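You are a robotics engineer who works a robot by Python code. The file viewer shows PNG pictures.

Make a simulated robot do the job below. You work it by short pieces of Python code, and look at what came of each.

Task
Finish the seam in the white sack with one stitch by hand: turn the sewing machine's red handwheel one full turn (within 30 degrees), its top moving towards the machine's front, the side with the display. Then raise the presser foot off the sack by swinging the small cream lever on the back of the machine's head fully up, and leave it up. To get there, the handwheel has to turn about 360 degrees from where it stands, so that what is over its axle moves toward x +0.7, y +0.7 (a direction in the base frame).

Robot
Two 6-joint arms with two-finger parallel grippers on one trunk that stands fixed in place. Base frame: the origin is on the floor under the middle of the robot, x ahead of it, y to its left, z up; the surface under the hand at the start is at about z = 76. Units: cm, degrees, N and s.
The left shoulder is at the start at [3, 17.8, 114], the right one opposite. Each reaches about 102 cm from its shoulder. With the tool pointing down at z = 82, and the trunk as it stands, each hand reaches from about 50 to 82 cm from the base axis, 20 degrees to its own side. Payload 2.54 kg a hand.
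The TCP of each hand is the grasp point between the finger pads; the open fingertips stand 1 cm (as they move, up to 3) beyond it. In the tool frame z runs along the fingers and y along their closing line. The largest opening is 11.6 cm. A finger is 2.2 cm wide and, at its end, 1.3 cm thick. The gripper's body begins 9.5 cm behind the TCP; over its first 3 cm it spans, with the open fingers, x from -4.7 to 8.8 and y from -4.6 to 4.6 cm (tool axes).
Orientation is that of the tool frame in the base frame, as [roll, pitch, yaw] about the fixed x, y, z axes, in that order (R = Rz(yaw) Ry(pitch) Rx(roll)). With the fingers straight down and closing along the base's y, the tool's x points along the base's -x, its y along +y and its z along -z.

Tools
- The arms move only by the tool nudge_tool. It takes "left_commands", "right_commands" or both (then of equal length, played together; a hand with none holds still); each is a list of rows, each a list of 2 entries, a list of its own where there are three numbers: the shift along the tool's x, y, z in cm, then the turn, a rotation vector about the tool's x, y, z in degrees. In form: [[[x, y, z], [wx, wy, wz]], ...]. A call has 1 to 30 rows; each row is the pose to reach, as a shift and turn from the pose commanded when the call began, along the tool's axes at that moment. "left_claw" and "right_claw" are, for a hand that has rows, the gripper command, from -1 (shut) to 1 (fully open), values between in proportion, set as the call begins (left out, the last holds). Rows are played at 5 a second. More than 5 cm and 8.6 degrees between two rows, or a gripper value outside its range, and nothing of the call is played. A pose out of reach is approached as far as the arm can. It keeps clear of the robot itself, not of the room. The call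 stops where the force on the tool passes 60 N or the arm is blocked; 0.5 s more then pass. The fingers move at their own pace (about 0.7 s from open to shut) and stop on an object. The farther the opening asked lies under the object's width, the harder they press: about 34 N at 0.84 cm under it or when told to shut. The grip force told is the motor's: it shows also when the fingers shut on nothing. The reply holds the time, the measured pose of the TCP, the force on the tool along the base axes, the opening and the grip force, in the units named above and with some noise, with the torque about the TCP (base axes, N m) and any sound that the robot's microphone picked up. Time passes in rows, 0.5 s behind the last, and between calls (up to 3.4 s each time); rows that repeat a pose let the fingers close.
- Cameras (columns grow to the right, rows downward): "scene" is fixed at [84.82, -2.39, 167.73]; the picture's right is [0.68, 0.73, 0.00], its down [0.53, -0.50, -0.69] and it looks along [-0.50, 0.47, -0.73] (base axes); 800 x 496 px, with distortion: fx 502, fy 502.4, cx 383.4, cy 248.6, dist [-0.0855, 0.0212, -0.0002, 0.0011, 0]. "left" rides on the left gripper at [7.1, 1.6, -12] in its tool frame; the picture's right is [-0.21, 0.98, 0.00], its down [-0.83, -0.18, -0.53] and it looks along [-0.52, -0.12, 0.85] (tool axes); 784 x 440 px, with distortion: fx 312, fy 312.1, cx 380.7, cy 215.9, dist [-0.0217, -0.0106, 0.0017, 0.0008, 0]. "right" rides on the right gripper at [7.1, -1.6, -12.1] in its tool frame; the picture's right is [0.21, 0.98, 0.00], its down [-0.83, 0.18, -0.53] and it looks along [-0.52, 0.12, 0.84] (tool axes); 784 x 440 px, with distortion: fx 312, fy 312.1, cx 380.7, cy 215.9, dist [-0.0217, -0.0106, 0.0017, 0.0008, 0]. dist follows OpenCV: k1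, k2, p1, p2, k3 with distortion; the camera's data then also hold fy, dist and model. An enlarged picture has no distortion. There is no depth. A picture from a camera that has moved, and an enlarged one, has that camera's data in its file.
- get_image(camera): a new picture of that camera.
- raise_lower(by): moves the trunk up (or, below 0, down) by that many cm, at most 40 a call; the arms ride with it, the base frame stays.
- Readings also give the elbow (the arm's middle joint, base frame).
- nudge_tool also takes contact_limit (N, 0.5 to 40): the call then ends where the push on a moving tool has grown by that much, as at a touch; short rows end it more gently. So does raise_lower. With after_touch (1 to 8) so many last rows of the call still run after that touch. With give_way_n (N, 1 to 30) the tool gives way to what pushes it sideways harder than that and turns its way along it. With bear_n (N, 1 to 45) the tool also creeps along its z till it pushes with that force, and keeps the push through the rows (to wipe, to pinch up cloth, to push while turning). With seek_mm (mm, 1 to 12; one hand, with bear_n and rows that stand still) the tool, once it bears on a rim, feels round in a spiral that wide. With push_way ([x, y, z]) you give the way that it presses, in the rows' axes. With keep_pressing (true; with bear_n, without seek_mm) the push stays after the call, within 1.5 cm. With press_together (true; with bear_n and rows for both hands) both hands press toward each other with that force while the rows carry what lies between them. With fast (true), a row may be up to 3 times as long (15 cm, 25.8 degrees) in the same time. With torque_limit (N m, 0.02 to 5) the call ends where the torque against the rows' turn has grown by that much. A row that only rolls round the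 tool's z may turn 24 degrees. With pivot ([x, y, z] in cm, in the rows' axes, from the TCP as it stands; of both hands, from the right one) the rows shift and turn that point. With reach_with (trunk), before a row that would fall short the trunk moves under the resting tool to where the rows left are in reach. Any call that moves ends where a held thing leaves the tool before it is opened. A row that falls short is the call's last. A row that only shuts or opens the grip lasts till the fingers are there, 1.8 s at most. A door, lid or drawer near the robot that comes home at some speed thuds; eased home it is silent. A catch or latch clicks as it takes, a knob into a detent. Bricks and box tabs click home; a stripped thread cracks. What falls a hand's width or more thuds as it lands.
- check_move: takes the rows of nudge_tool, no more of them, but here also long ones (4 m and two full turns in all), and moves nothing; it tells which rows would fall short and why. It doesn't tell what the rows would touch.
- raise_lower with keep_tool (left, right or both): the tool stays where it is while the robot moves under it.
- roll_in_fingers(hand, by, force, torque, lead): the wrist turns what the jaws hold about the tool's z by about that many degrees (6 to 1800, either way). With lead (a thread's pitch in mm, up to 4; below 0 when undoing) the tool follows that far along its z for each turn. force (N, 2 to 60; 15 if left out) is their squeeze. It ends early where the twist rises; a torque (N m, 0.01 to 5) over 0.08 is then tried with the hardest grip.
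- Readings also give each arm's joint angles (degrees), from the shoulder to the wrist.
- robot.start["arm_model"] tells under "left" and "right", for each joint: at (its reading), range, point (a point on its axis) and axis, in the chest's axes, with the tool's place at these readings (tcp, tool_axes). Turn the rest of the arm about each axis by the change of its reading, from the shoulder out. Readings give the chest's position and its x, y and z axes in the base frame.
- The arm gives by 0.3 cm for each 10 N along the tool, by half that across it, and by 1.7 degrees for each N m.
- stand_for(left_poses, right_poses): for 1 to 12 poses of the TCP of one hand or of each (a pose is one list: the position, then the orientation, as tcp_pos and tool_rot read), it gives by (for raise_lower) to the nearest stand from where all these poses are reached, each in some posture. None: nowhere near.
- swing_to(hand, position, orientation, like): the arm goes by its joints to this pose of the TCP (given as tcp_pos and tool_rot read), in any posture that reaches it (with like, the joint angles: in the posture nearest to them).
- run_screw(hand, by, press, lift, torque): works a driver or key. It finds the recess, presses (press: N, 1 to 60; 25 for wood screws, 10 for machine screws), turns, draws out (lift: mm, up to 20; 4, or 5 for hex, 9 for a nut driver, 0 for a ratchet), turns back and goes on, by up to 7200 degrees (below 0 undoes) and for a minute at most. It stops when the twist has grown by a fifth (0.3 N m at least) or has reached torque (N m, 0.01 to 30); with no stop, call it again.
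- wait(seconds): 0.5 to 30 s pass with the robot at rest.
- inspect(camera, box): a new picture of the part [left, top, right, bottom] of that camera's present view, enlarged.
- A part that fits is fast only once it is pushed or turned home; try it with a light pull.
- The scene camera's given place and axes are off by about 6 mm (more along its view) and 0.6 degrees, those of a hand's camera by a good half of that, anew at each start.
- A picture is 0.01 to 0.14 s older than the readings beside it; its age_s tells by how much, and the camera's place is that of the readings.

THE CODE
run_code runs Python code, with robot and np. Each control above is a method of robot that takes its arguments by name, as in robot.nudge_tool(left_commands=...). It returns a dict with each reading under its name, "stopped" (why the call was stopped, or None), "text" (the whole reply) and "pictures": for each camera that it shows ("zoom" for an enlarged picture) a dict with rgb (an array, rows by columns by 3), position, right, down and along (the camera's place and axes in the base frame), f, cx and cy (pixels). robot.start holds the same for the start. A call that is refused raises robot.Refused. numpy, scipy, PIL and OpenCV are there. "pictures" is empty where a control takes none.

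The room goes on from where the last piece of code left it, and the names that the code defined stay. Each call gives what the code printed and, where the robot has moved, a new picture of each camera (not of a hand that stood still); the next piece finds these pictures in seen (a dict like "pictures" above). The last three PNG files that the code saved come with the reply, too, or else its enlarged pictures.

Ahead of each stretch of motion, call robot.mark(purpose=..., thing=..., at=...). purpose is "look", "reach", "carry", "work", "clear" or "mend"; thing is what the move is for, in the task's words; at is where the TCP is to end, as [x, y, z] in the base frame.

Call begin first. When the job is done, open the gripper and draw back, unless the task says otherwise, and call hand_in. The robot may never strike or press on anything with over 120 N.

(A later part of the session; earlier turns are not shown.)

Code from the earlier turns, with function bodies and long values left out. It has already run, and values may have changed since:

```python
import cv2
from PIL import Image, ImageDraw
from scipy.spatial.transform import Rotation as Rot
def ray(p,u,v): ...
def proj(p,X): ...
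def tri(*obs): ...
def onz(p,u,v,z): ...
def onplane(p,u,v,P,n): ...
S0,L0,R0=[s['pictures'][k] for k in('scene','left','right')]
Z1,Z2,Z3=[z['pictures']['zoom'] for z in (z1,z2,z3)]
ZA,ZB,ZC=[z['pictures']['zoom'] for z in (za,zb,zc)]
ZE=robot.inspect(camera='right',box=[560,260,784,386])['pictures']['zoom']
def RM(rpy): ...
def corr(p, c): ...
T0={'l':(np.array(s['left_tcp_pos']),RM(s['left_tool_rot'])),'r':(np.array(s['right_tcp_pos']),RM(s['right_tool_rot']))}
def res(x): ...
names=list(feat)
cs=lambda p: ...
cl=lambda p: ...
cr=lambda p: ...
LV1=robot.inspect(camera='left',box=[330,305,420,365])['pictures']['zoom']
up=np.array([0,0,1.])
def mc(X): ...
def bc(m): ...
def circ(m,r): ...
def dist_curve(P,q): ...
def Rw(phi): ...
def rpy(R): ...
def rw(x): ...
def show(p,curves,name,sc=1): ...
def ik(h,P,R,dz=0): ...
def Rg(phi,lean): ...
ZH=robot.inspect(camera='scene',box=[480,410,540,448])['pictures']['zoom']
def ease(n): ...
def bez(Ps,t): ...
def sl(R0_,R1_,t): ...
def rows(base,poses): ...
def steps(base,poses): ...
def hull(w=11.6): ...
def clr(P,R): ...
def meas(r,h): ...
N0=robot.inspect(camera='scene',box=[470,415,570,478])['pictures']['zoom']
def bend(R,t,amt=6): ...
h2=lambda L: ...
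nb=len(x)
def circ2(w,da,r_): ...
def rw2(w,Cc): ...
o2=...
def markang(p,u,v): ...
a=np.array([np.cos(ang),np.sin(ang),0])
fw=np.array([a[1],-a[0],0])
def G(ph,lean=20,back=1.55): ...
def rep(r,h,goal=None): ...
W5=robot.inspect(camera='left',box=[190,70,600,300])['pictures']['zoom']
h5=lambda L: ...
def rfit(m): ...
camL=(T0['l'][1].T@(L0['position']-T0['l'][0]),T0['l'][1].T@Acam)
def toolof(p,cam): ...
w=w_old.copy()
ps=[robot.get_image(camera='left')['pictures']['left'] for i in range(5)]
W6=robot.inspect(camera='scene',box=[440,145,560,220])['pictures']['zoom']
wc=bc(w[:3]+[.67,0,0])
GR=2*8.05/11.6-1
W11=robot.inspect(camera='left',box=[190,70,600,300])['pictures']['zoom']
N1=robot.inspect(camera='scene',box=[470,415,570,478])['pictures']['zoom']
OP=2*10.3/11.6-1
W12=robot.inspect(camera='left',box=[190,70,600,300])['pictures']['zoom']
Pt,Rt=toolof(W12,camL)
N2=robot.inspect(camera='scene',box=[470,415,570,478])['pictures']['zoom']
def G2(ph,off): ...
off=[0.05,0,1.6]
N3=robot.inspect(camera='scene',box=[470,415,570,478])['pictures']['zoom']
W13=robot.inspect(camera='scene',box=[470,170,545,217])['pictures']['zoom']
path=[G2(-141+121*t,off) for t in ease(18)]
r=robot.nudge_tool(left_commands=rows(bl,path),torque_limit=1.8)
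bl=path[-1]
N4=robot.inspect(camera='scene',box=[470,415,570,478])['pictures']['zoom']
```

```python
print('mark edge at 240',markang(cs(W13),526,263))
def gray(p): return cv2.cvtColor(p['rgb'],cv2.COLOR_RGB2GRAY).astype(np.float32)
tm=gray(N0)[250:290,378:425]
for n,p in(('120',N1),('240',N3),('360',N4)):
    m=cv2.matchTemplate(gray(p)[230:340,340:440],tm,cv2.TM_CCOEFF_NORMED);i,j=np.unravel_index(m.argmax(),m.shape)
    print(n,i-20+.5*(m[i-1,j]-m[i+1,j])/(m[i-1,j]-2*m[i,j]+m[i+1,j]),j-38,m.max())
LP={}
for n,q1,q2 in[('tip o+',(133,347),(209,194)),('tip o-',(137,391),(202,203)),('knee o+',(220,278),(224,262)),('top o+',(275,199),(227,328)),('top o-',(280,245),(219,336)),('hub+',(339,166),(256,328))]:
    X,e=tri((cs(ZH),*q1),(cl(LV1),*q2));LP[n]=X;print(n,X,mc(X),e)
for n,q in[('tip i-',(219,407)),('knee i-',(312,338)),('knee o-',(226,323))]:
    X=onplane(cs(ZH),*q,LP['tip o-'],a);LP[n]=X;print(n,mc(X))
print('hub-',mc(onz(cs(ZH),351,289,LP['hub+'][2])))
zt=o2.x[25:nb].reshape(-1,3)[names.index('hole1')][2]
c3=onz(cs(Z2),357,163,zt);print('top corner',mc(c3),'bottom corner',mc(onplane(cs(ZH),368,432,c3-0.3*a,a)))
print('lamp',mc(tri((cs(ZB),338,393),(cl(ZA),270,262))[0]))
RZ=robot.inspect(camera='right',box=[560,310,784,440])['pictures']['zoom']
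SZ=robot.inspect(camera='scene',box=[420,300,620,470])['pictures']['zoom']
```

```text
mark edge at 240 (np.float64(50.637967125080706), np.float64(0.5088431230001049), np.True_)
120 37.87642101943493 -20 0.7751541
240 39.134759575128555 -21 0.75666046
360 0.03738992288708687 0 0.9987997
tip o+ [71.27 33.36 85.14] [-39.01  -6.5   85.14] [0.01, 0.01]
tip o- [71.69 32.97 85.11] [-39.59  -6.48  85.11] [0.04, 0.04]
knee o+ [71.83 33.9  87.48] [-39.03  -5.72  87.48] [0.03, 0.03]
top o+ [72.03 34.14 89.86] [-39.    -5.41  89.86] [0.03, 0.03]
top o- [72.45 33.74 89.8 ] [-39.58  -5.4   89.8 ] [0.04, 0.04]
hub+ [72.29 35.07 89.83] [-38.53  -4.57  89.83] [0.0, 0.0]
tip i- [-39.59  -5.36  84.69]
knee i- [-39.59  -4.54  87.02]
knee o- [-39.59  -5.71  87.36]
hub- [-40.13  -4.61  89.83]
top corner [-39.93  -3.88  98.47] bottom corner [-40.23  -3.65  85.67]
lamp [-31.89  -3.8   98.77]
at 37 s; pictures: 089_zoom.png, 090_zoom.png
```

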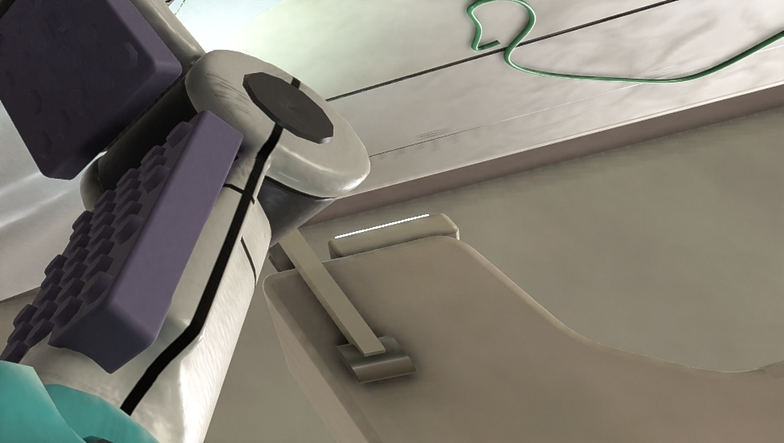

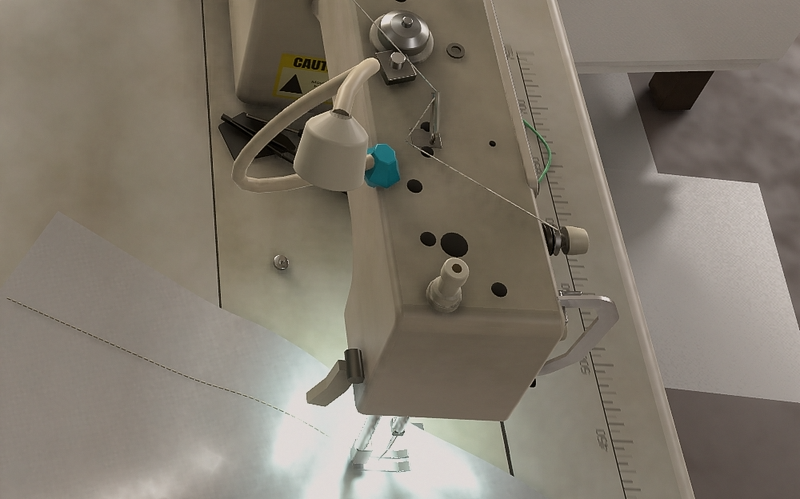

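```python
Rb=Rg(-32,36);Pb=wc-13*Rb[:,2]
path=[bl,bl]+[(bez([bl[0],bl[0]-4*bl[1][:,2],Pb],t),sl(bl[1],Rb,t)) for t in ease(8)]
print(steps(bl,path),np.max([ik('l',P,R,-17) for P,R in path],0),np.min([clr(P,R) for P,R in path],0))
ck=robot.check_move(left_commands=rows(bl,path))['text'];print(ck)
# thread stand's arms
print('pole joint',onplane(cs(ZC),508,12,[34.5,61.3,0],a),'eye1',onplane(cs(ZC),384,43,[31.4,51.6,0],a),'eye2',onplane(cs(ZC),378,105,[38.4,44.3,0],a))
print('wrist',Pb-24.5*Rb[:,2])
assert 'every row' in ck
robot.mark(purpose='clear',thing='red handwheel',at=[float(v) for v in Pb])
r=robot.nudge_tool(left_commands=rows(bl,path),left_claw=1);rep(r,'left',path[-1]);bl=path[-1]
def poly(L,n=12):
    L=np.array(L,float);return np.concatenate([np.linspace(p,q,n,endpoint=False) for p,q in zip(L,L[1:])])
gsS=poly([(370,162),(300,182),(262,187),(241,181),(239,168),(256,141),(285,115),(330,88),(372,66)])
for q in[(465,255),(420,190),(378,98),(440,140),(520,222),(600,320),(690,440)]:
    b=min((tri((cs(SZ),*p),(cr(ZE),*q)) for p in gsS),key=lambda t:t[1][0]);print('R',q,mc(b[0]),b[1])
for q in[(192,218),(192,290),(208,350),(222,408)]:
    b=min((tri((cs(SZ),*p),(cl(ZA),*q)) for p in gsS),key=lambda t:t[1][0]);print('L',q,mc(b[0]),b[1])
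for z_ in(108,112,116,120,124):print('lamp head if z',mc(onz(cs(SZ),330,165,z_)))
P5,R5=toolof(W5,camL)
print('cam box',[R5.T@(onplane(cs(W6),u,v,P5-12*R5[:,2],R5[:,2])-P5) for u,v in[(157,391),(135,426),(183,425),(343,170),(383,174),(325,125)]])
```

```text
(np.float64(2.177745004083941), np.float64(2.9840480825053457)) [ 83.92  65.82 108.94  69.63 112.58  60.71] [ 5.85 14.49 12.94]
every row is in reach
pole joint [ 34.44  61.24 137.69] eye1 [ 31.45  51.65 137.17] eye2 [ 38.38  44.28 137.32]
wrist [ 10.26  86.7  111.3 ]
39.8 None ('tcp_pos', [29.79, 77.84, 99.19]) ('contact_force', [0.7, 0.4, -0.8]) ('torque', [-0.01, 0.0, 0.04]) ('width', 11.62) ('finger_force', 0.0) ('joint angles', [84.0, 50.2, 0.0, 103.8, 58.7, 105.4, 42.9]) [0.24, 0.3, 96.94]
   left joints allow a turn about the tool's z of: [210.0, -130.0]
 err [0.28 0.05 0.12] [-0.08 -0.14  0.04] F tool [-0.75 -0.24  0.82]
R (465, 255) [-34.55 -12.03 102.98] [0.01, 0.01]
R (420, 190) [-34.02 -11.92 100.87] [0.01, 0.01]
R (378, 98) [-32.26 -10.58  96.84] [0.0, 0.0]
R (440, 140) [-32.33 -11.44  99.34] [0.0, 0.0]
R (520, 222) [-32.39 -10.83 101.97] [0.0, 0.0]
R (600, 320) [-32.62  -9.93 104.47] [0.0, 0.0]
R (690, 440) [-32.8   -8.42 106.92] [0.01, 0.01]
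L (192, 218) [-32.33 -11.    97.15] [0.01, 0.01]
L (192, 290) [-34.71  -9.21 101.33] [0.01, 0.01]
L (208, 350) [-35.7   -6.88 104.74] [0.01, 0.01]
L (222, 408) [-33.16  -6.79 109.57] [0.04, 0.04]
lamp head if z [-37.63  -8.75 108.  ]
lamp head if z [-40.08  -9.68 112.  ]
lamp head if z [-42.53 -10.61 116.  ]
lamp head if z [-44.98 -11.54 120.  ]
lamp head if z [-47.43 -12.48 124.  ]
cam box [array([  7.22,   1.22, -12.  ]), array([  8.81,   1.53, -12.  ]), array([  7.68,   3.12, -12.  ]), array([ -3.54,   0.83, -12.  ]), array([ -4.34,   2.24, -12.  ]), array([ -4.39,  -1.04, -12.  ])]
at 40 s; pictures: scene, left
```

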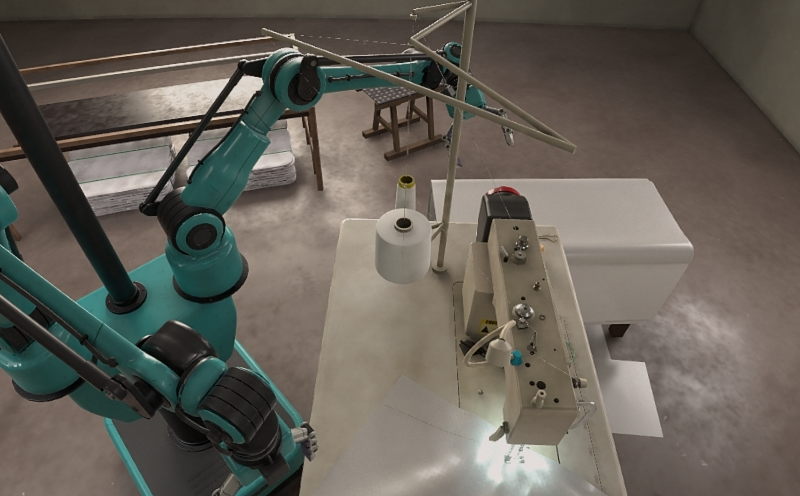

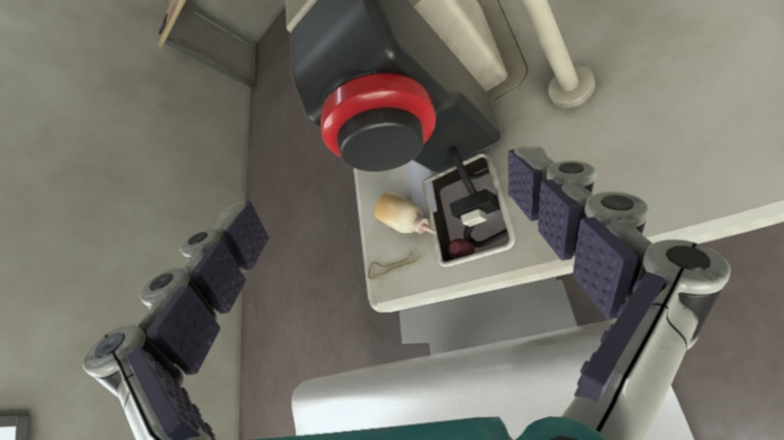

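```python
Acam=np.stack([R0['right'],R0['down'],R0['along']],1);camR=(T0['r'][1].T@(R0['position']-T0['r'][0]),T0['r'][1].T@Acam);print(camR[0])
br=toolof(robot.get_image(camera='right')['pictures']['right'],camR);print(br[0],rpy(br[1]),meas(r,'right')[0])
def Rt_(tilt):
    c,s_=np.cos(np.radians(tilt)),np.sin(np.radians(tilt));z=c*fw-s_*up;xx=-c*up-s_*fw
    return np.stack([xx,np.cross(z,xx),z],1)
hub=np.array([-39.3,-4.6,89.83]);gp=np.array([-39.3,-5.68,85.7])
Rp=Rt_(15);Pp=bc(gp)-(2.2+5)*Rp[:,2]
path=[(bez([br[0],Pp-9*Rp[:,2],Pp],t),sl(br[1],Rp,t)) for t in ease(15)]
print(steps(br,path))
for P,R in path[::2]:print(P,ik('r',P,R,-17),clr(P,R)[2])
ck=robot.check_move(right_commands=rows(br,path))['text'];print(ck)
assert 'every row' in ck
robot.mark(purpose='reach',thing='small cream lever',at=[float(v) for v in Pp])
r=robot.nudge_tool(right_commands=rows(br,path),right_claw=2*3.0/11.6-1);rep(r,'right',path[-1]);br=path[-1]
V1=robot.inspect(camera='right',box=[230,70,540,280])['pictures']['zoom']
prof=np.array([[-5.4,89.83],[-5.72,87.42],[-6.49,85.12],[-5.36,84.69],[-4.54,87.02],[-4.25,89.7]])
def lever(thd,hub_=None):
    hub_=hub if hub_ is None else hub_
    c,s_=np.cos(np.radians(thd)),np.sin(np.radians(thd));d=prof-[-4.6,89.83]
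    q=np.stack([c*d[:,0]+s_*d[:,1],-s_*d[:,0]+c*d[:,1]],1)
    return [np.array([bc(hub_+[da,p[0],p[1]]) for p in list(q)+[q[0]]]) for da in(.3,-.3)]
Image.fromarray(V1['rgb']).resize((1568,886),Image.BICUBIC).save('v1raw.png')
show(cr(V1),lever(0),'v1.png',2)
```

```text
[  6.91  -1.65 -11.95]
[55.14  2.38 90.64] [np.float64(-179.72387627631062), np.float64(-0.18405849347663758), np.float64(179.99694616878452)] [55.04  2.3  90.56]
(np.float64(3.044185315006031), np.float64(6.974765872637248))
[55.32  2.99 90.62] [-21.8   27.31 114.06  -0.17  89.12  21.23] 12.57809580991362
[56.73  7.6  90.41] [-25.44  26.55 115.6   -0.22  79.88  20.26] 11.833597154478056
[58.65 13.19 90.06] [-29.35  26.73 119.16  -0.57  67.43  17.91] 10.996257842936956
[60.59 18.03 89.62] [-32.04  28.57 124.22  -0.4   55.04  13.97] 10.376738660043188
[62.54 22.13 89.1 ] [-33.46  32.39 130.32   1.77  42.81   7.39] 9.985840979047012
[64.5  25.49 88.5 ] [-33.65  38.32 136.66   9.01  31.12  -4.54] 9.409570716168702
[66.4  28.02 87.84] [-32.78  45.85 141.93  27.55  21.89 -27.58] 6.541839329346416
[67.14 28.81 87.56] [-32.21  49.13 143.49  39.77  19.68 -41.48] 5.522130781868299
every row is in reach
44.0 None ('tcp_pos', [67.14, 28.65, 87.78]) ('contact_force', [-0.1, -0.5, 0.4]) ('torque', [0.02, 0.01, 0.0]) ('width', 2.96) ('finger_force', 0.0) ('joint angles', [-32.0, 48.1, 0.0, 143.8, 40.7, 19.5, -42.3]) [0.24, 0.34, 96.94]
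   right joints allow a turn about the tool's z of: [210.0, -130.0]
 err [-0.18 -0.11 -0.16] [-0.1  -0.3   0.03] F tool [-0.28 -0.28 -0.51]
at 44 s; pictures: scene, right, v1raw.png, v1.png
```

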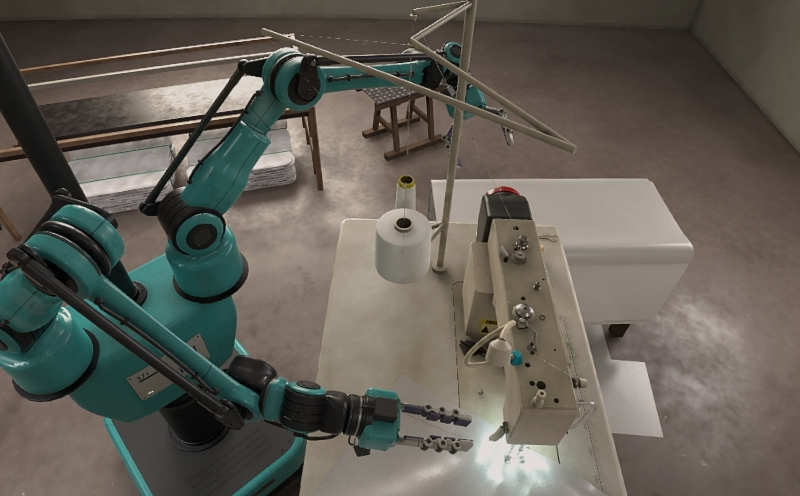

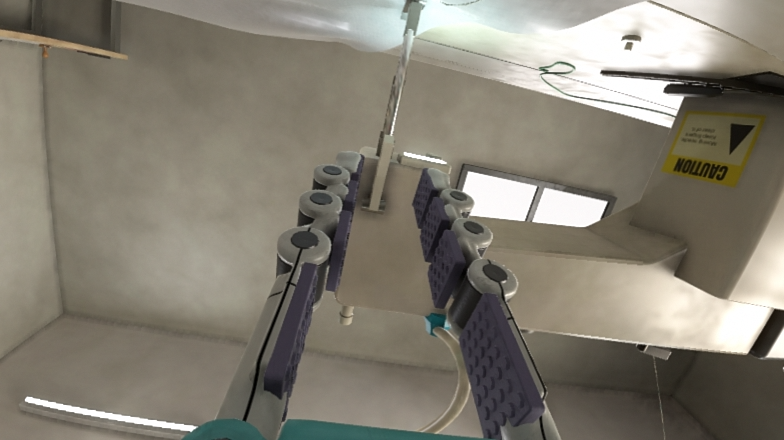

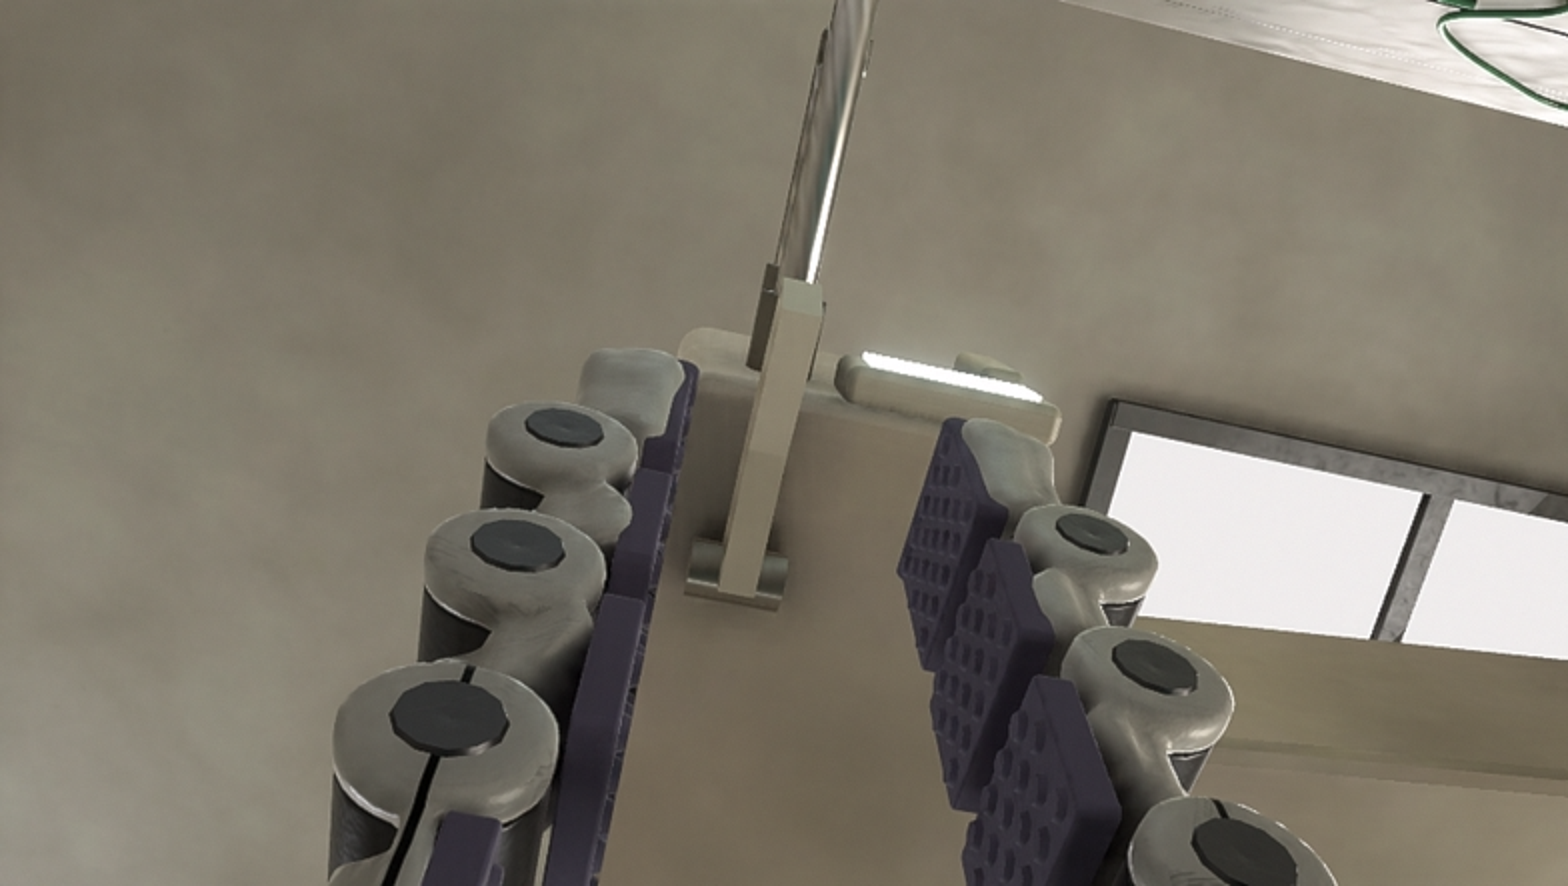

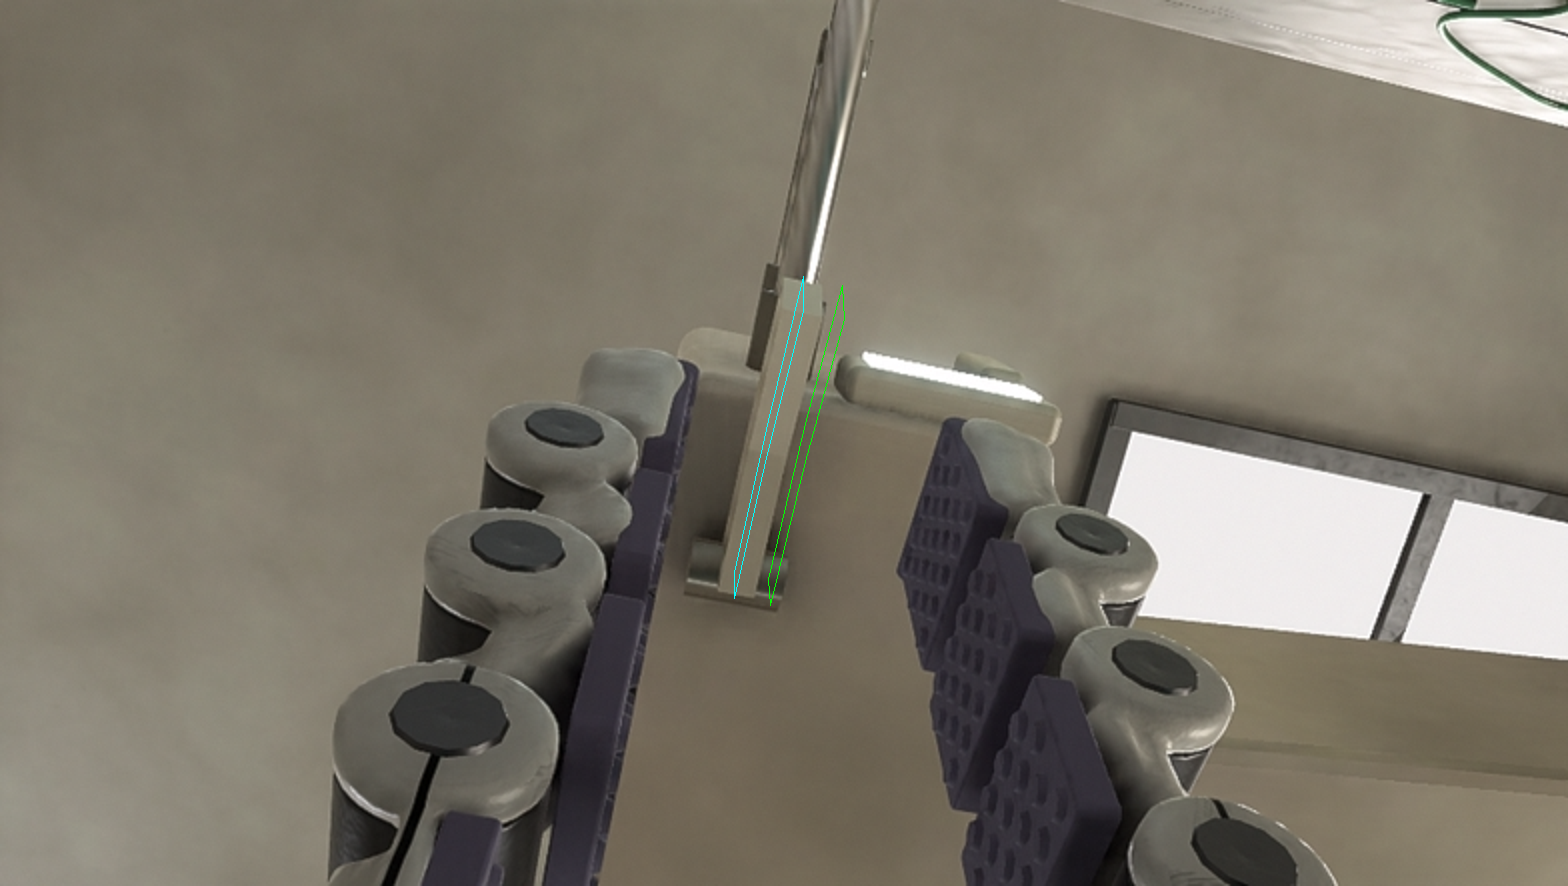

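```python
V2=robot.inspect(camera='scene',box=[430,395,540,464])['pictures']['zoom']
F0=robot.inspect(camera='right',box=[340,0,490,85])['pictures']['zoom']
Pt,Rt=toolof(V1,camR);print(Pt,Rp.T@(Pt-Pp))
tips=[np.array([Pt+Rt@[x_,sy*1.48,z_] for x_,z_ in((-1.1,.4),(-1.1,2.85),(1.1,2.85),(1.1,.4))]) for sy in(1,-1)]
show(cs(V2),lever(0)+tips,'v2.png',2)
for u,v,sy in[(700,364,-1),(944,419,1),(897,572,1)]:
    print(Rt.T@(onplane(cr(V1),u/2,v/2,Pt+Rt@[1.1 if v<500 else -1.1,0,0],Rt[:,0])-Pt))
for n,q1,q2 in[('tip o+',(133,347),(822,318)),('tip o-',(137,391),(780,310)),('tip i-',(219,407),(784,278)),('top o+',(275,199),(755,598)),('top o-',(280,245),(719,591))]:
    X,e=tri((cs(ZH),*q1),(cr(V1),q2[0]/2,q2[1]/2));print(n,mc(X),mc(X)-mc(LP[n]),e,Rt.T@(X-Pt))
Image.fromarray(F0['rgb']).save('f0.png')
```

```text
[67.16 28.62 87.56] [ 0.04 -0.15 -0.11]
[ 1.1  -1.51  2.87]
[1.1  1.41 2.76]
[-1.1   1.47  2.9 ]
tip o+ [-39.19  -6.52  85.21] [-0.18 -0.02  0.08] [0.13, 0.13] [0.64 0.3  6.63]
tip o- [-39.8   -6.53  85.23] [-0.21 -0.06  0.12] [0.14, 0.14] [ 0.63 -0.31  6.61]
tip i- [-39.77  -5.39  84.82] [-0.18 -0.03  0.13] [0.12, 0.12] [ 0.73 -0.28  7.82]
top o+ [-39.14  -5.41  89.81] [-0.14 -0.   -0.04] [0.14, 0.14] [-4.09  0.36  6.5 ]
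top o- [-39.74  -5.42  89.81] [-0.16 -0.03  0.  ] [0.13, 0.13] [-4.08 -0.24  6.5 ]
at 44 s; pictures: v2.png, f0.png
```

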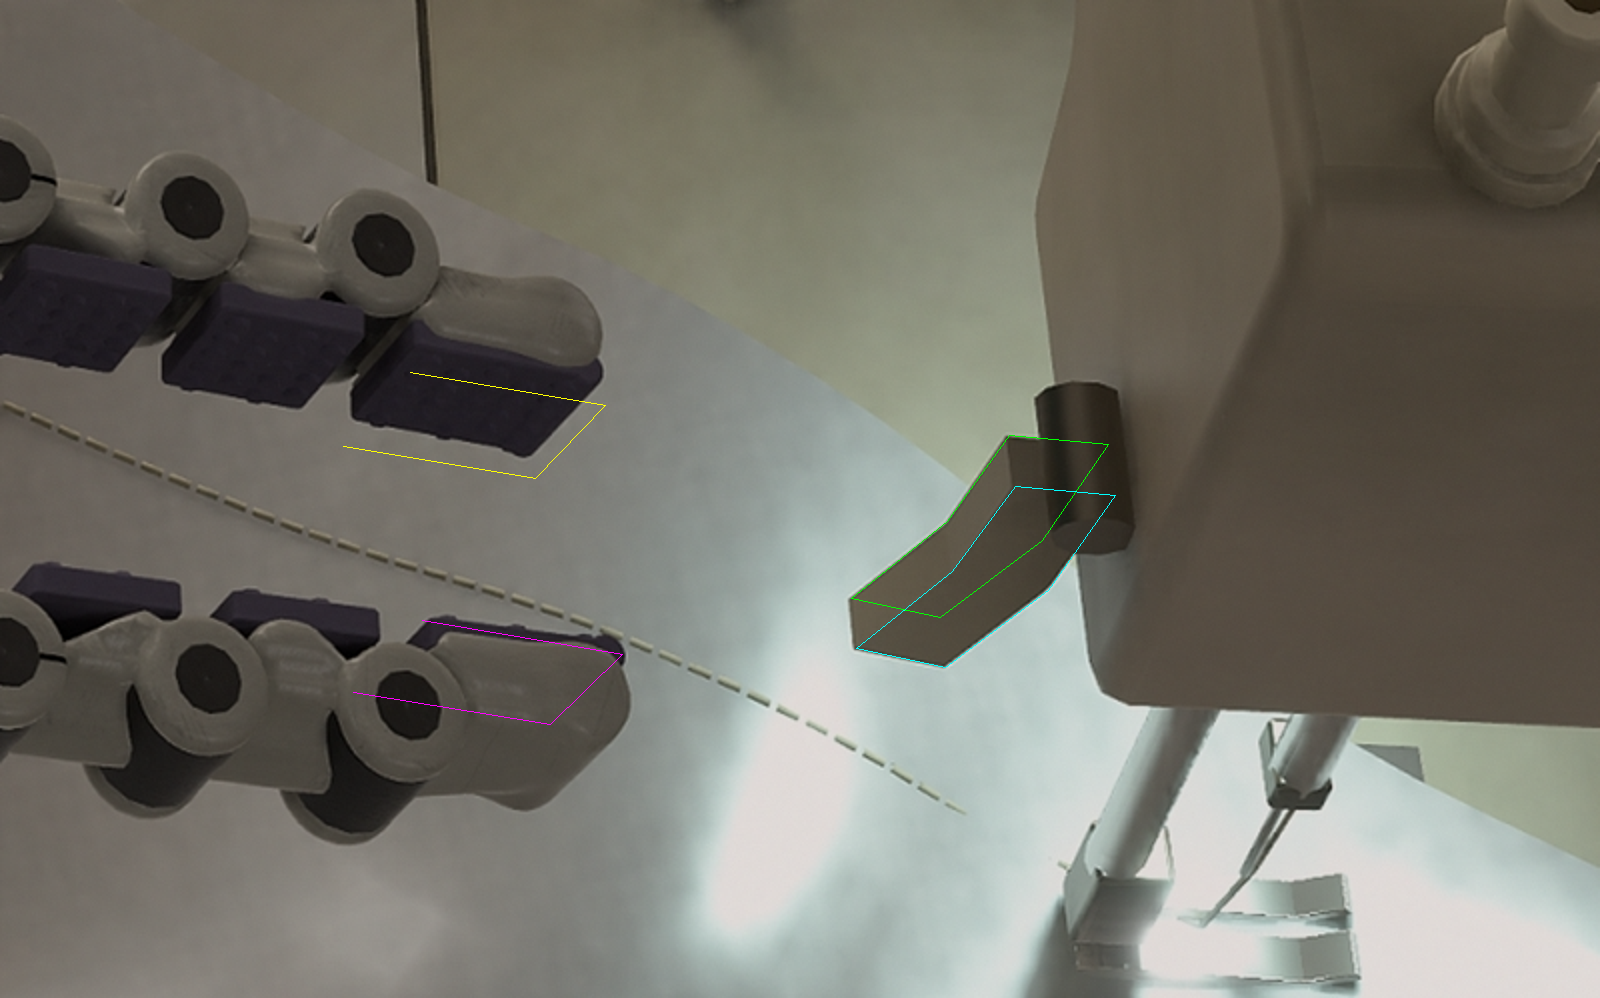

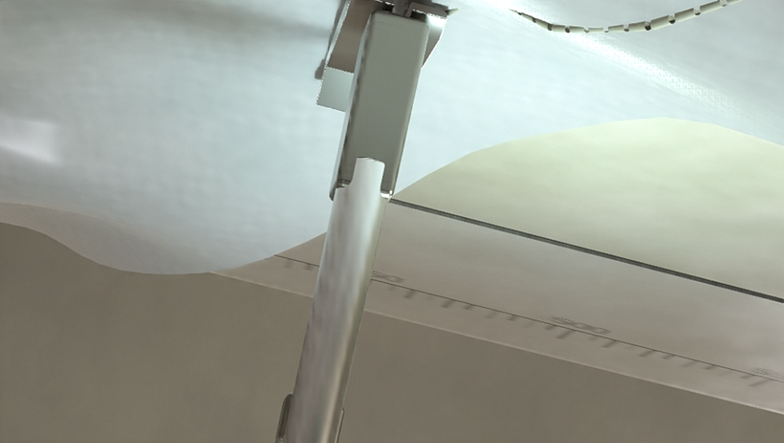

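```python
hub=np.array([-39.55,-4.62,89.85]);gd=np.array([0,-1.08,-4.13])
def LV(thd,tilt):
    c,s_=np.cos(np.radians(thd)),np.sin(np.radians(thd))
    g=hub+[0,c*gd[1]+s_*gd[2],-s_*gd[1]+c*gd[2]];R=Rt_(tilt)
    return bc(g)-2.1*R[:,2],R
br=(Pt,Rp);g0=LV(0,15)
path=[((1-t)*br[0]+t*g0[0],Rp) for t in ease(6)]
ck=robot.check_move(right_commands=rows(br,path+[LV(t,15+.33*t) for t in range(5,116,5)]))['text'];print(ck)
assert 'every row' in ck
robot.mark(purpose='reach',thing='small cream lever',at=[float(v) for v in g0[0]])
r=robot.nudge_tool(right_commands=rows(br,path));rep(r,'right',g0);br=g0
assert r['stopped'] is None and np.linalg.norm(r['right_contact_force'])<4
r=robot.nudge_tool(right_commands=rows(br,[br]),right_claw=2*0.12/11.6-1);rep(r,'right',g0)
V3=robot.inspect(camera='scene',box=[430,395,540,464])['pictures']['zoom']
V4=robot.inspect(camera='right',box=[280,120,500,290])['pictures']['zoom']
print(Rp.T@(toolof(V4,camR)[0]-g0[0]))
```

```text
every row is in reach
45.6 None ('tcp_pos', [70.62, 32.26, 86.48]) ('contact_force', [0.4, 0.5, 0.6]) ('torque', [0.0, -0.03, -0.01]) ('width', 2.96) ('finger_force', 0.2) ('joint angles', [-33.1, 54.5, 0.0, 138.4, 38.4, 18.8, -39.8]) [0.26, 0.36, 96.94]
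   right joints allow a turn about the tool's z of: [210.0, -130.0]
 err [-0.21  0.22 -0.06] [-0.   -0.1   0.03] F tool [-0.74  0.07  0.46]
46.4 None ('tcp_pos', [70.75, 32.27, 86.64]) ('contact_force', [2.0, -1.5, 1.1]) ('torque', [0.0, -0.01, -0.03]) ('width', 0.77) ('finger_force', 33.9) ('joint angles', [-33.1, 54.6, 0.0, 138.3, 37.9, 18.8, -39.4]) [0.28, 0.34, 96.94]
   right joints allow a turn about the tool's z of: [210.0, -130.0]
 err [-0.39  0.13 -0.01] [ 0.1  -0.1   0.03] F tool [-1.15 -2.47  0.06]
[-0.17  0.06 -0.03]
at 46 s; pictures: scene, right, 104_zoom.png, 105_zoom.png
```

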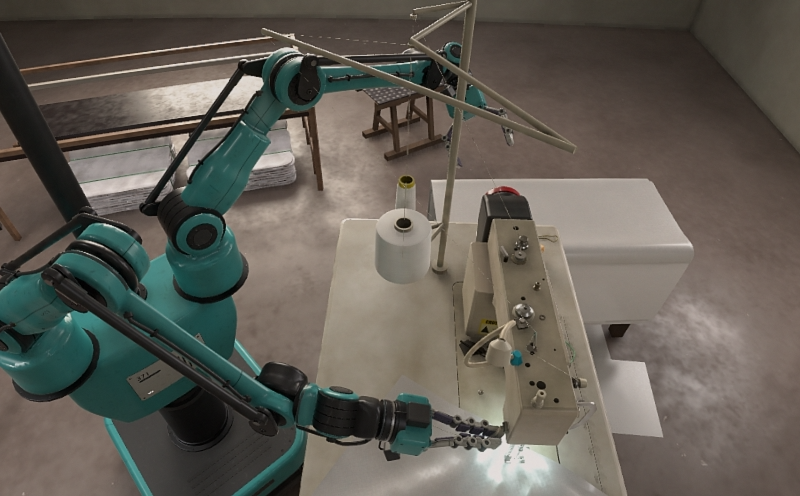

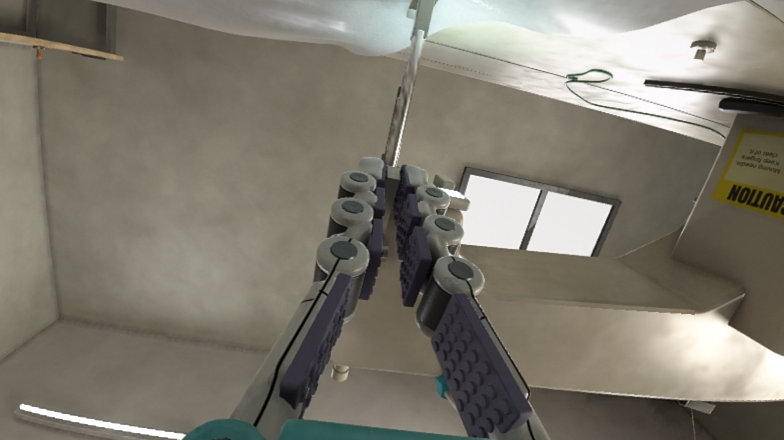

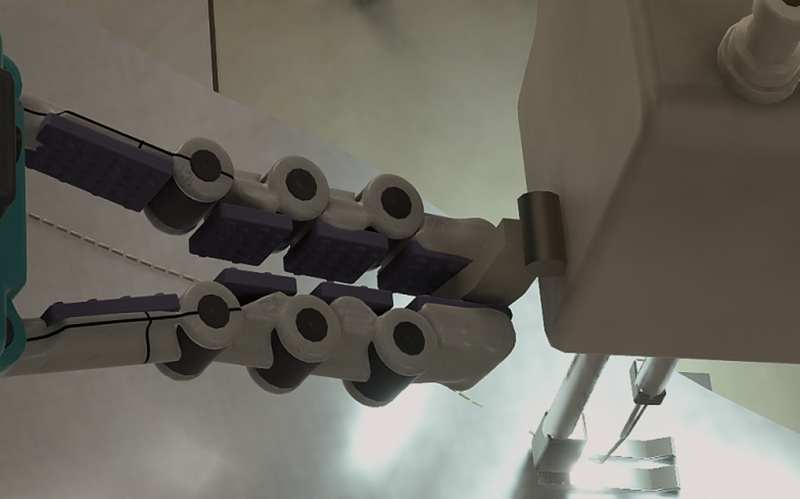

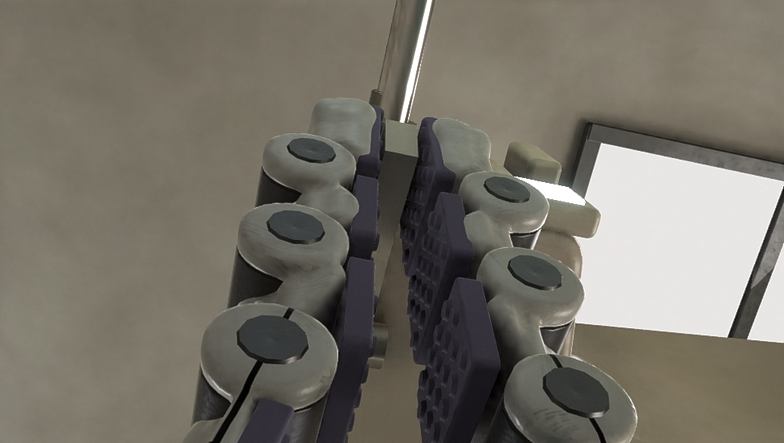

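```python
X,e=tri((cs(SZ),333,150),(cl(ps[0]),264,35));print('lamp',mc(X),e);lamp=X
Image.fromarray(ps[0]['rgb'][0:80,220:320]).resize((800,640),Image.BICUBIC).save('lamp.png')
for thd,tl in[(30,45),(40,55),(45,60),(50,65),(60,55),(60,60),(80,50),(80,55),(80,60),(100,50),(100,55),(100,60)]:
    P,R=LV(thd,tl);print(thd,tl,'lamp in tool',R.T@(lamp-P),'neck',R.T@(bc([-32.3,-11.4,99.3])-P),ik('r',P,R,-17))
```

```text
lamp [-39.08  -9.43 111.62] [0.05, 0.05]
30 45 lamp in tool [-16.26   0.47 -16.72] neck [-6.16  7.25 -9.4 ] [-33.92  48.96 116.56  10.98  46.08 -15.62]
40 55 lamp in tool [-12.82   0.47 -18.52] neck [-4.14  7.25 -9.56] [-34.41  51.66 107.41   7.4   55.69 -12.98]
45 60 lamp in tool [-10.99   0.47 -19.18] neck [-3.12  7.25 -9.5 ] [-34.68  54.28 102.23   5.96  60.54 -11.99]
50 65 lamp in tool [ -9.11   0.47 -19.69] neck [-2.12  7.25 -9.36] [-34.95  58.09  96.27   4.7   65.42 -11.18]
60 55 lamp in tool [-12.57   0.47 -17.06] neck [-3.89  7.25 -8.09] [-34.31  49.74 106.63   7.47  55.71 -13.09]
60 60 lamp in tool [-10.85   0.47 -18.08] neck [-2.98  7.25 -8.39] [-34.61  52.91 101.61   6.    60.55 -12.07]
80 50 lamp in tool [-13.35   0.47 -14.67] neck [-3.92  7.25 -6.5 ] [-33.99  46.25 109.47   9.18  50.89 -14.37]
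80 55 lamp in tool [-11.83   0.47 -15.77] neck [-3.15  7.25 -6.81] [-34.29  48.71 104.82   7.48  55.71 -13.12]
80 60 lamp in tool [-10.23   0.47 -16.73] neck [-2.36  7.25 -7.05] [-34.59  52.03  99.74   6.01  60.55 -12.09]
100 50 lamp in tool [-12.14   0.47 -13.81] neck [-2.71  7.25 -5.64] [-34.05  46.06 106.97   9.13  50.88 -14.3 ]
100 55 lamp in tool [-10.7    0.47 -14.81] neck [-2.02  7.25 -5.85] [-34.35  48.75 102.19   7.44  55.7  -13.05]
100 60 lamp in tool [ -9.19   0.47 -15.68] neck [-1.32  7.25 -5.99] [-34.65  52.38  96.89   5.98  60.55 -12.03]
at 46 s; pictures: lamp.png
```

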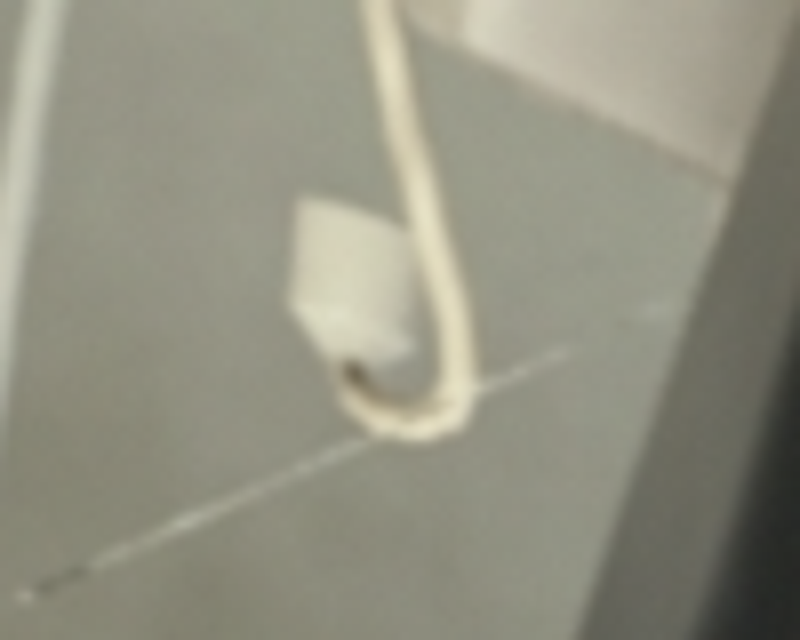

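```python
path=[LV(42*t,15+42*t) for t in ease(12)]
robot.mark(purpose='work',thing='small cream lever',at=[float(v) for v in path[-1][0]])
r=robot.nudge_tool(right_commands=rows(br,path),contact_limit=16);rep(r,'right',path[-1])
def hinge(r):
    P,R=meas(r,'right');F=np.array(r['right_contact_force']);T=np.array(r['right_torque'])
    print('F (a,f,z)',np.array([F@a,F@fw,F[2]]),'torque about hinge',round((T+np.cross((P-bc(hub))/100,F))@a,3),'about grip',round((T+np.cross(-2.1*R[:,2]/100,F))@a,3))
hinge(r)
if r['stopped'] is None: br=path[-1]
V5=robot.inspect(camera='scene',box=[440,400,550,469])['pictures']['zoom']
V6=robot.inspect(camera='right',box=[280,120,500,290])['pictures']['zoom']
hubS=np.array([-39.3,-4.6,89.83])
show(cs(V5),lever(42,hubS),'v5.png',2);Image.fromarray(V6['rgb']).save('v6.png')
```

```text
49.2 None ('tcp_pos', [69.77, 31.28, 89.23]) ('contact_force', [9.4, 5.6, -4.5]) ('torque', [0.26, -0.22, -0.01]) ('width', 0.77) ('finger_force', 34.3) ('joint angles', [-34.6, 50.9, 0.0, 106.7, 6.9, 56.1, -12.4]) [0.37, 0.4, 97.02]
   right joints allow a turn about the tool's z of: [180.0, -160.0]
 err [-0.23  0.13  0.19] [ 0.26 -1.2   0.09] F tool [-6.24 -2.65  9.69]
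F (a,f,z) [-2.71 10.6  -4.5 ] torque about hinge -0.604 about grip -0.208
at 49 s; pictures: scene, right, v5.png, v6.png
```

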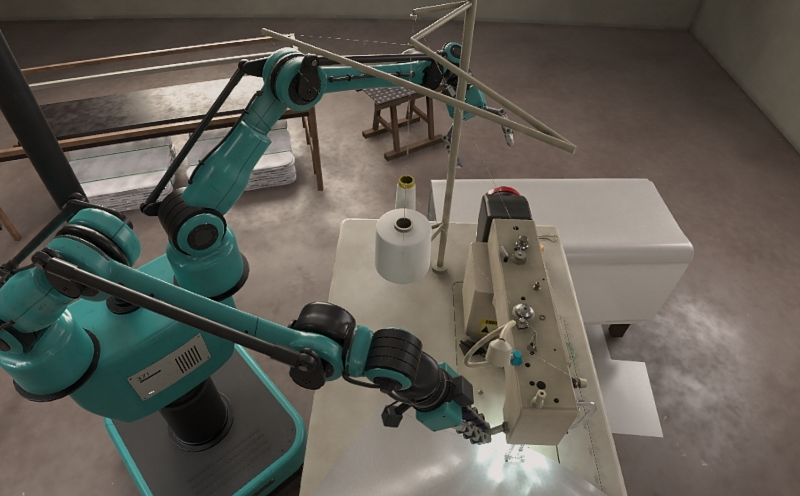

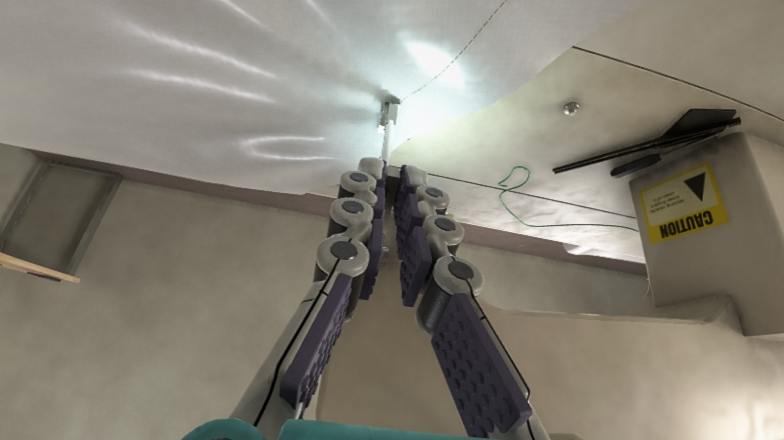

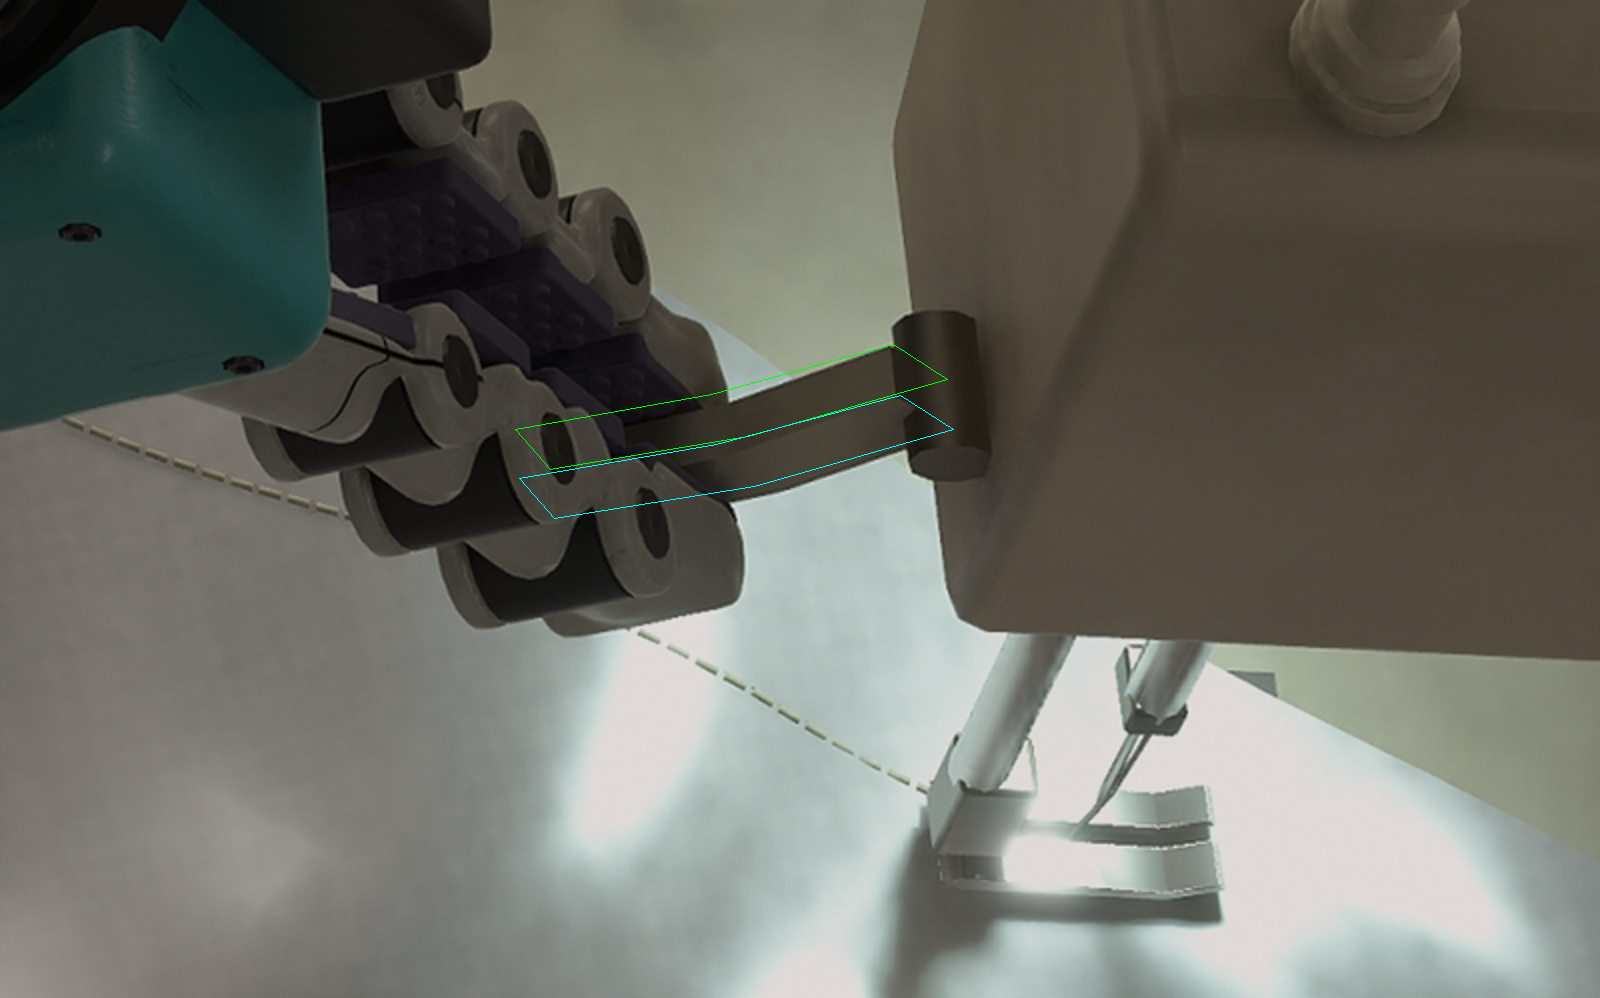

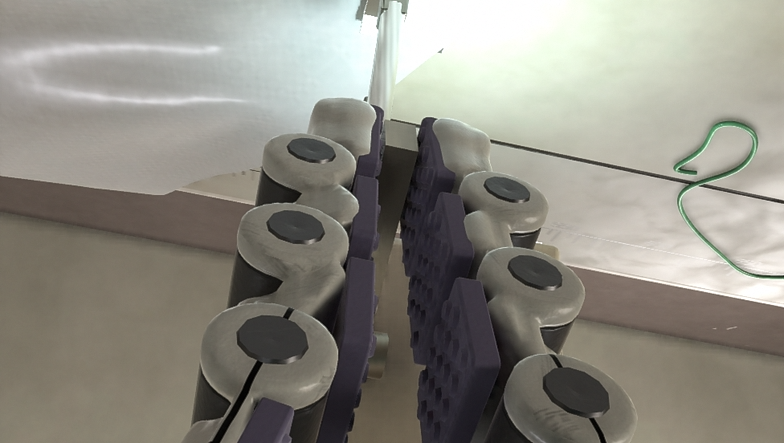

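```python
def levang(p,u,v,idx,da):
    X=mc(onplane(cs(p),u,v,bc(hubS+[da,0,0]),a))-hubS;d=prof[idx]-[-4.6,89.83]
    return np.degrees(np.arctan2(-X[1],-X[2])-np.arctan2(-d[0],-d[1])),np.hypot(X[1],X[2]),np.hypot(*d)
print(levang(V5,730/2,403/2,1,.3),levang(V5,770/2,493/2,4,-.3))
N5=robot.inspect(camera='scene',box=[470,415,570,478])['pictures']['zoom']
f0=onz(cs(N4),429,317,76.6)
def footrise(p):
    tm=gray(N4)[285:335,272:300];m=cv2.matchTemplate(gray(p)[240:345,260:330],tm,cv2.TM_CCOEFF_NORMED);i,j=np.unravel_index(m.argmax(),m.shape)
    d=proj(cs(N4),f0+[0,0,1])[0]-proj(cs(N4),f0)[0];sh=np.array([j-12,i-45]);return sh,d,sh@d/(d@d),m.max()
print(footrise(N5))
Pt,Rt=toolof(V6,camR);print(br[1].T@(Pt-br[0]),np.degrees(Rot.from_matrix(br[1].T@Rt).as_rotvec()))
g=mc(Pt+2.1*Rt[:,2])-hub;P1,R1_=toolof(V4,camR);g1=mc(P1+2.1*R1_[:,2])-hub
print(g,g1,np.degrees(np.arctan2(-g[1],-g[2])-np.arctan2(-g1[1],-g1[2])),np.hypot(*g[1:]),np.hypot(*g1[1:]))
```

```text
(np.float64(35.25719421985495), np.float64(2.520250385699815), np.float64(2.6575364531836594)) (np.float64(36.15797881645278), np.float64(2.81832588314421), np.float64(2.810640496399355))
(array([ 4, -8]), array([  8.73, -16.01]), np.float64(0.4901860219221027), np.float32(0.95636755))
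[-0.2   0.22  0.07] [ 0.4  -1.17  0.13]
[ 0.2  -3.32 -2.27] [ 0.05 -1.07 -3.96] 40.49523727614755 4.024338456313037 4.102174875339673
at 49 s; pictures: 111_zoom.png
```

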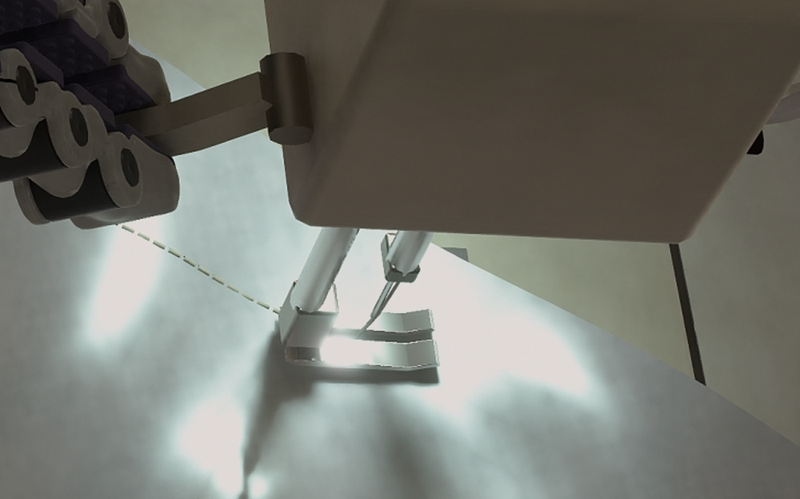

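```python
path=[LV(42+2*i,57-0.07*i) for i in range(1,30)]
robot.mark(purpose='work',thing='small cream lever',at=[float(v) for v in LV(75,56)[0]])
r=robot.nudge_tool(right_commands=rows(br,path),contact_limit=10);rep(r,'right');hinge(r)
def levstate():
    global V6,N5,Pt,Rt
    V6=robot.inspect(camera='right',box=[280,120,500,290])['pictures']['zoom']
    N5=robot.inspect(camera='scene',box=[470,415,570,478])['pictures']['zoom']
    Pt,Rt=toolof(V6,camR);g=mc(Pt+2.1*Rt[:,2])-hub
    A=np.degrees(np.arctan2(-g[1],-g[2])-np.arctan2(-g1[1],-g1[2]))
    print('grip angle',A,'radius',np.hypot(*g[1:]),'tilt',np.degrees(np.arcsin(-Rt[2,2])),footrise(N5));return A
A=levstate()
```

```text
50.8 stopped in row 5 (right hand): the force on the tool changed by as much as was asked; the commanded pose now lies on the row's line, as far along as the tool got ('tcp_pos', [69.77, 31.26, 89.47]) ('contact_force', [7.8, 2.7, 1.2]) ('torque', [-0.1, 0.03, 0.03]) ('width', 0.77) ('finger_force', 34.3) ('joint angles', [-34.7, 51.4, 0.0, 105.8, 6.5, 56.9, -12.2]) [0.32, 0.32, 97.04]
   right joints allow a turn about the tool's z of: [180.0, -160.0]
   stopped in row 5 (right hand): the force on the tool changed by as much as was asked; the commanded pose now lies on the row's line, as far along as the tool got
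F (a,f,z) [-3.62  7.42  1.2 ] torque about hinge 0.117 about grip 0.236
grip angle 41.6074887736226 radius 4.089259047595422 tilt 56.66019306097964 (array([ 4, -8]), array([  8.73, -16.01]), np.float64(0.4901860219221027), np.float32(0.96366477))
at 51 s; pictures: scene, 113_zoom.png, 114_zoom.png
```

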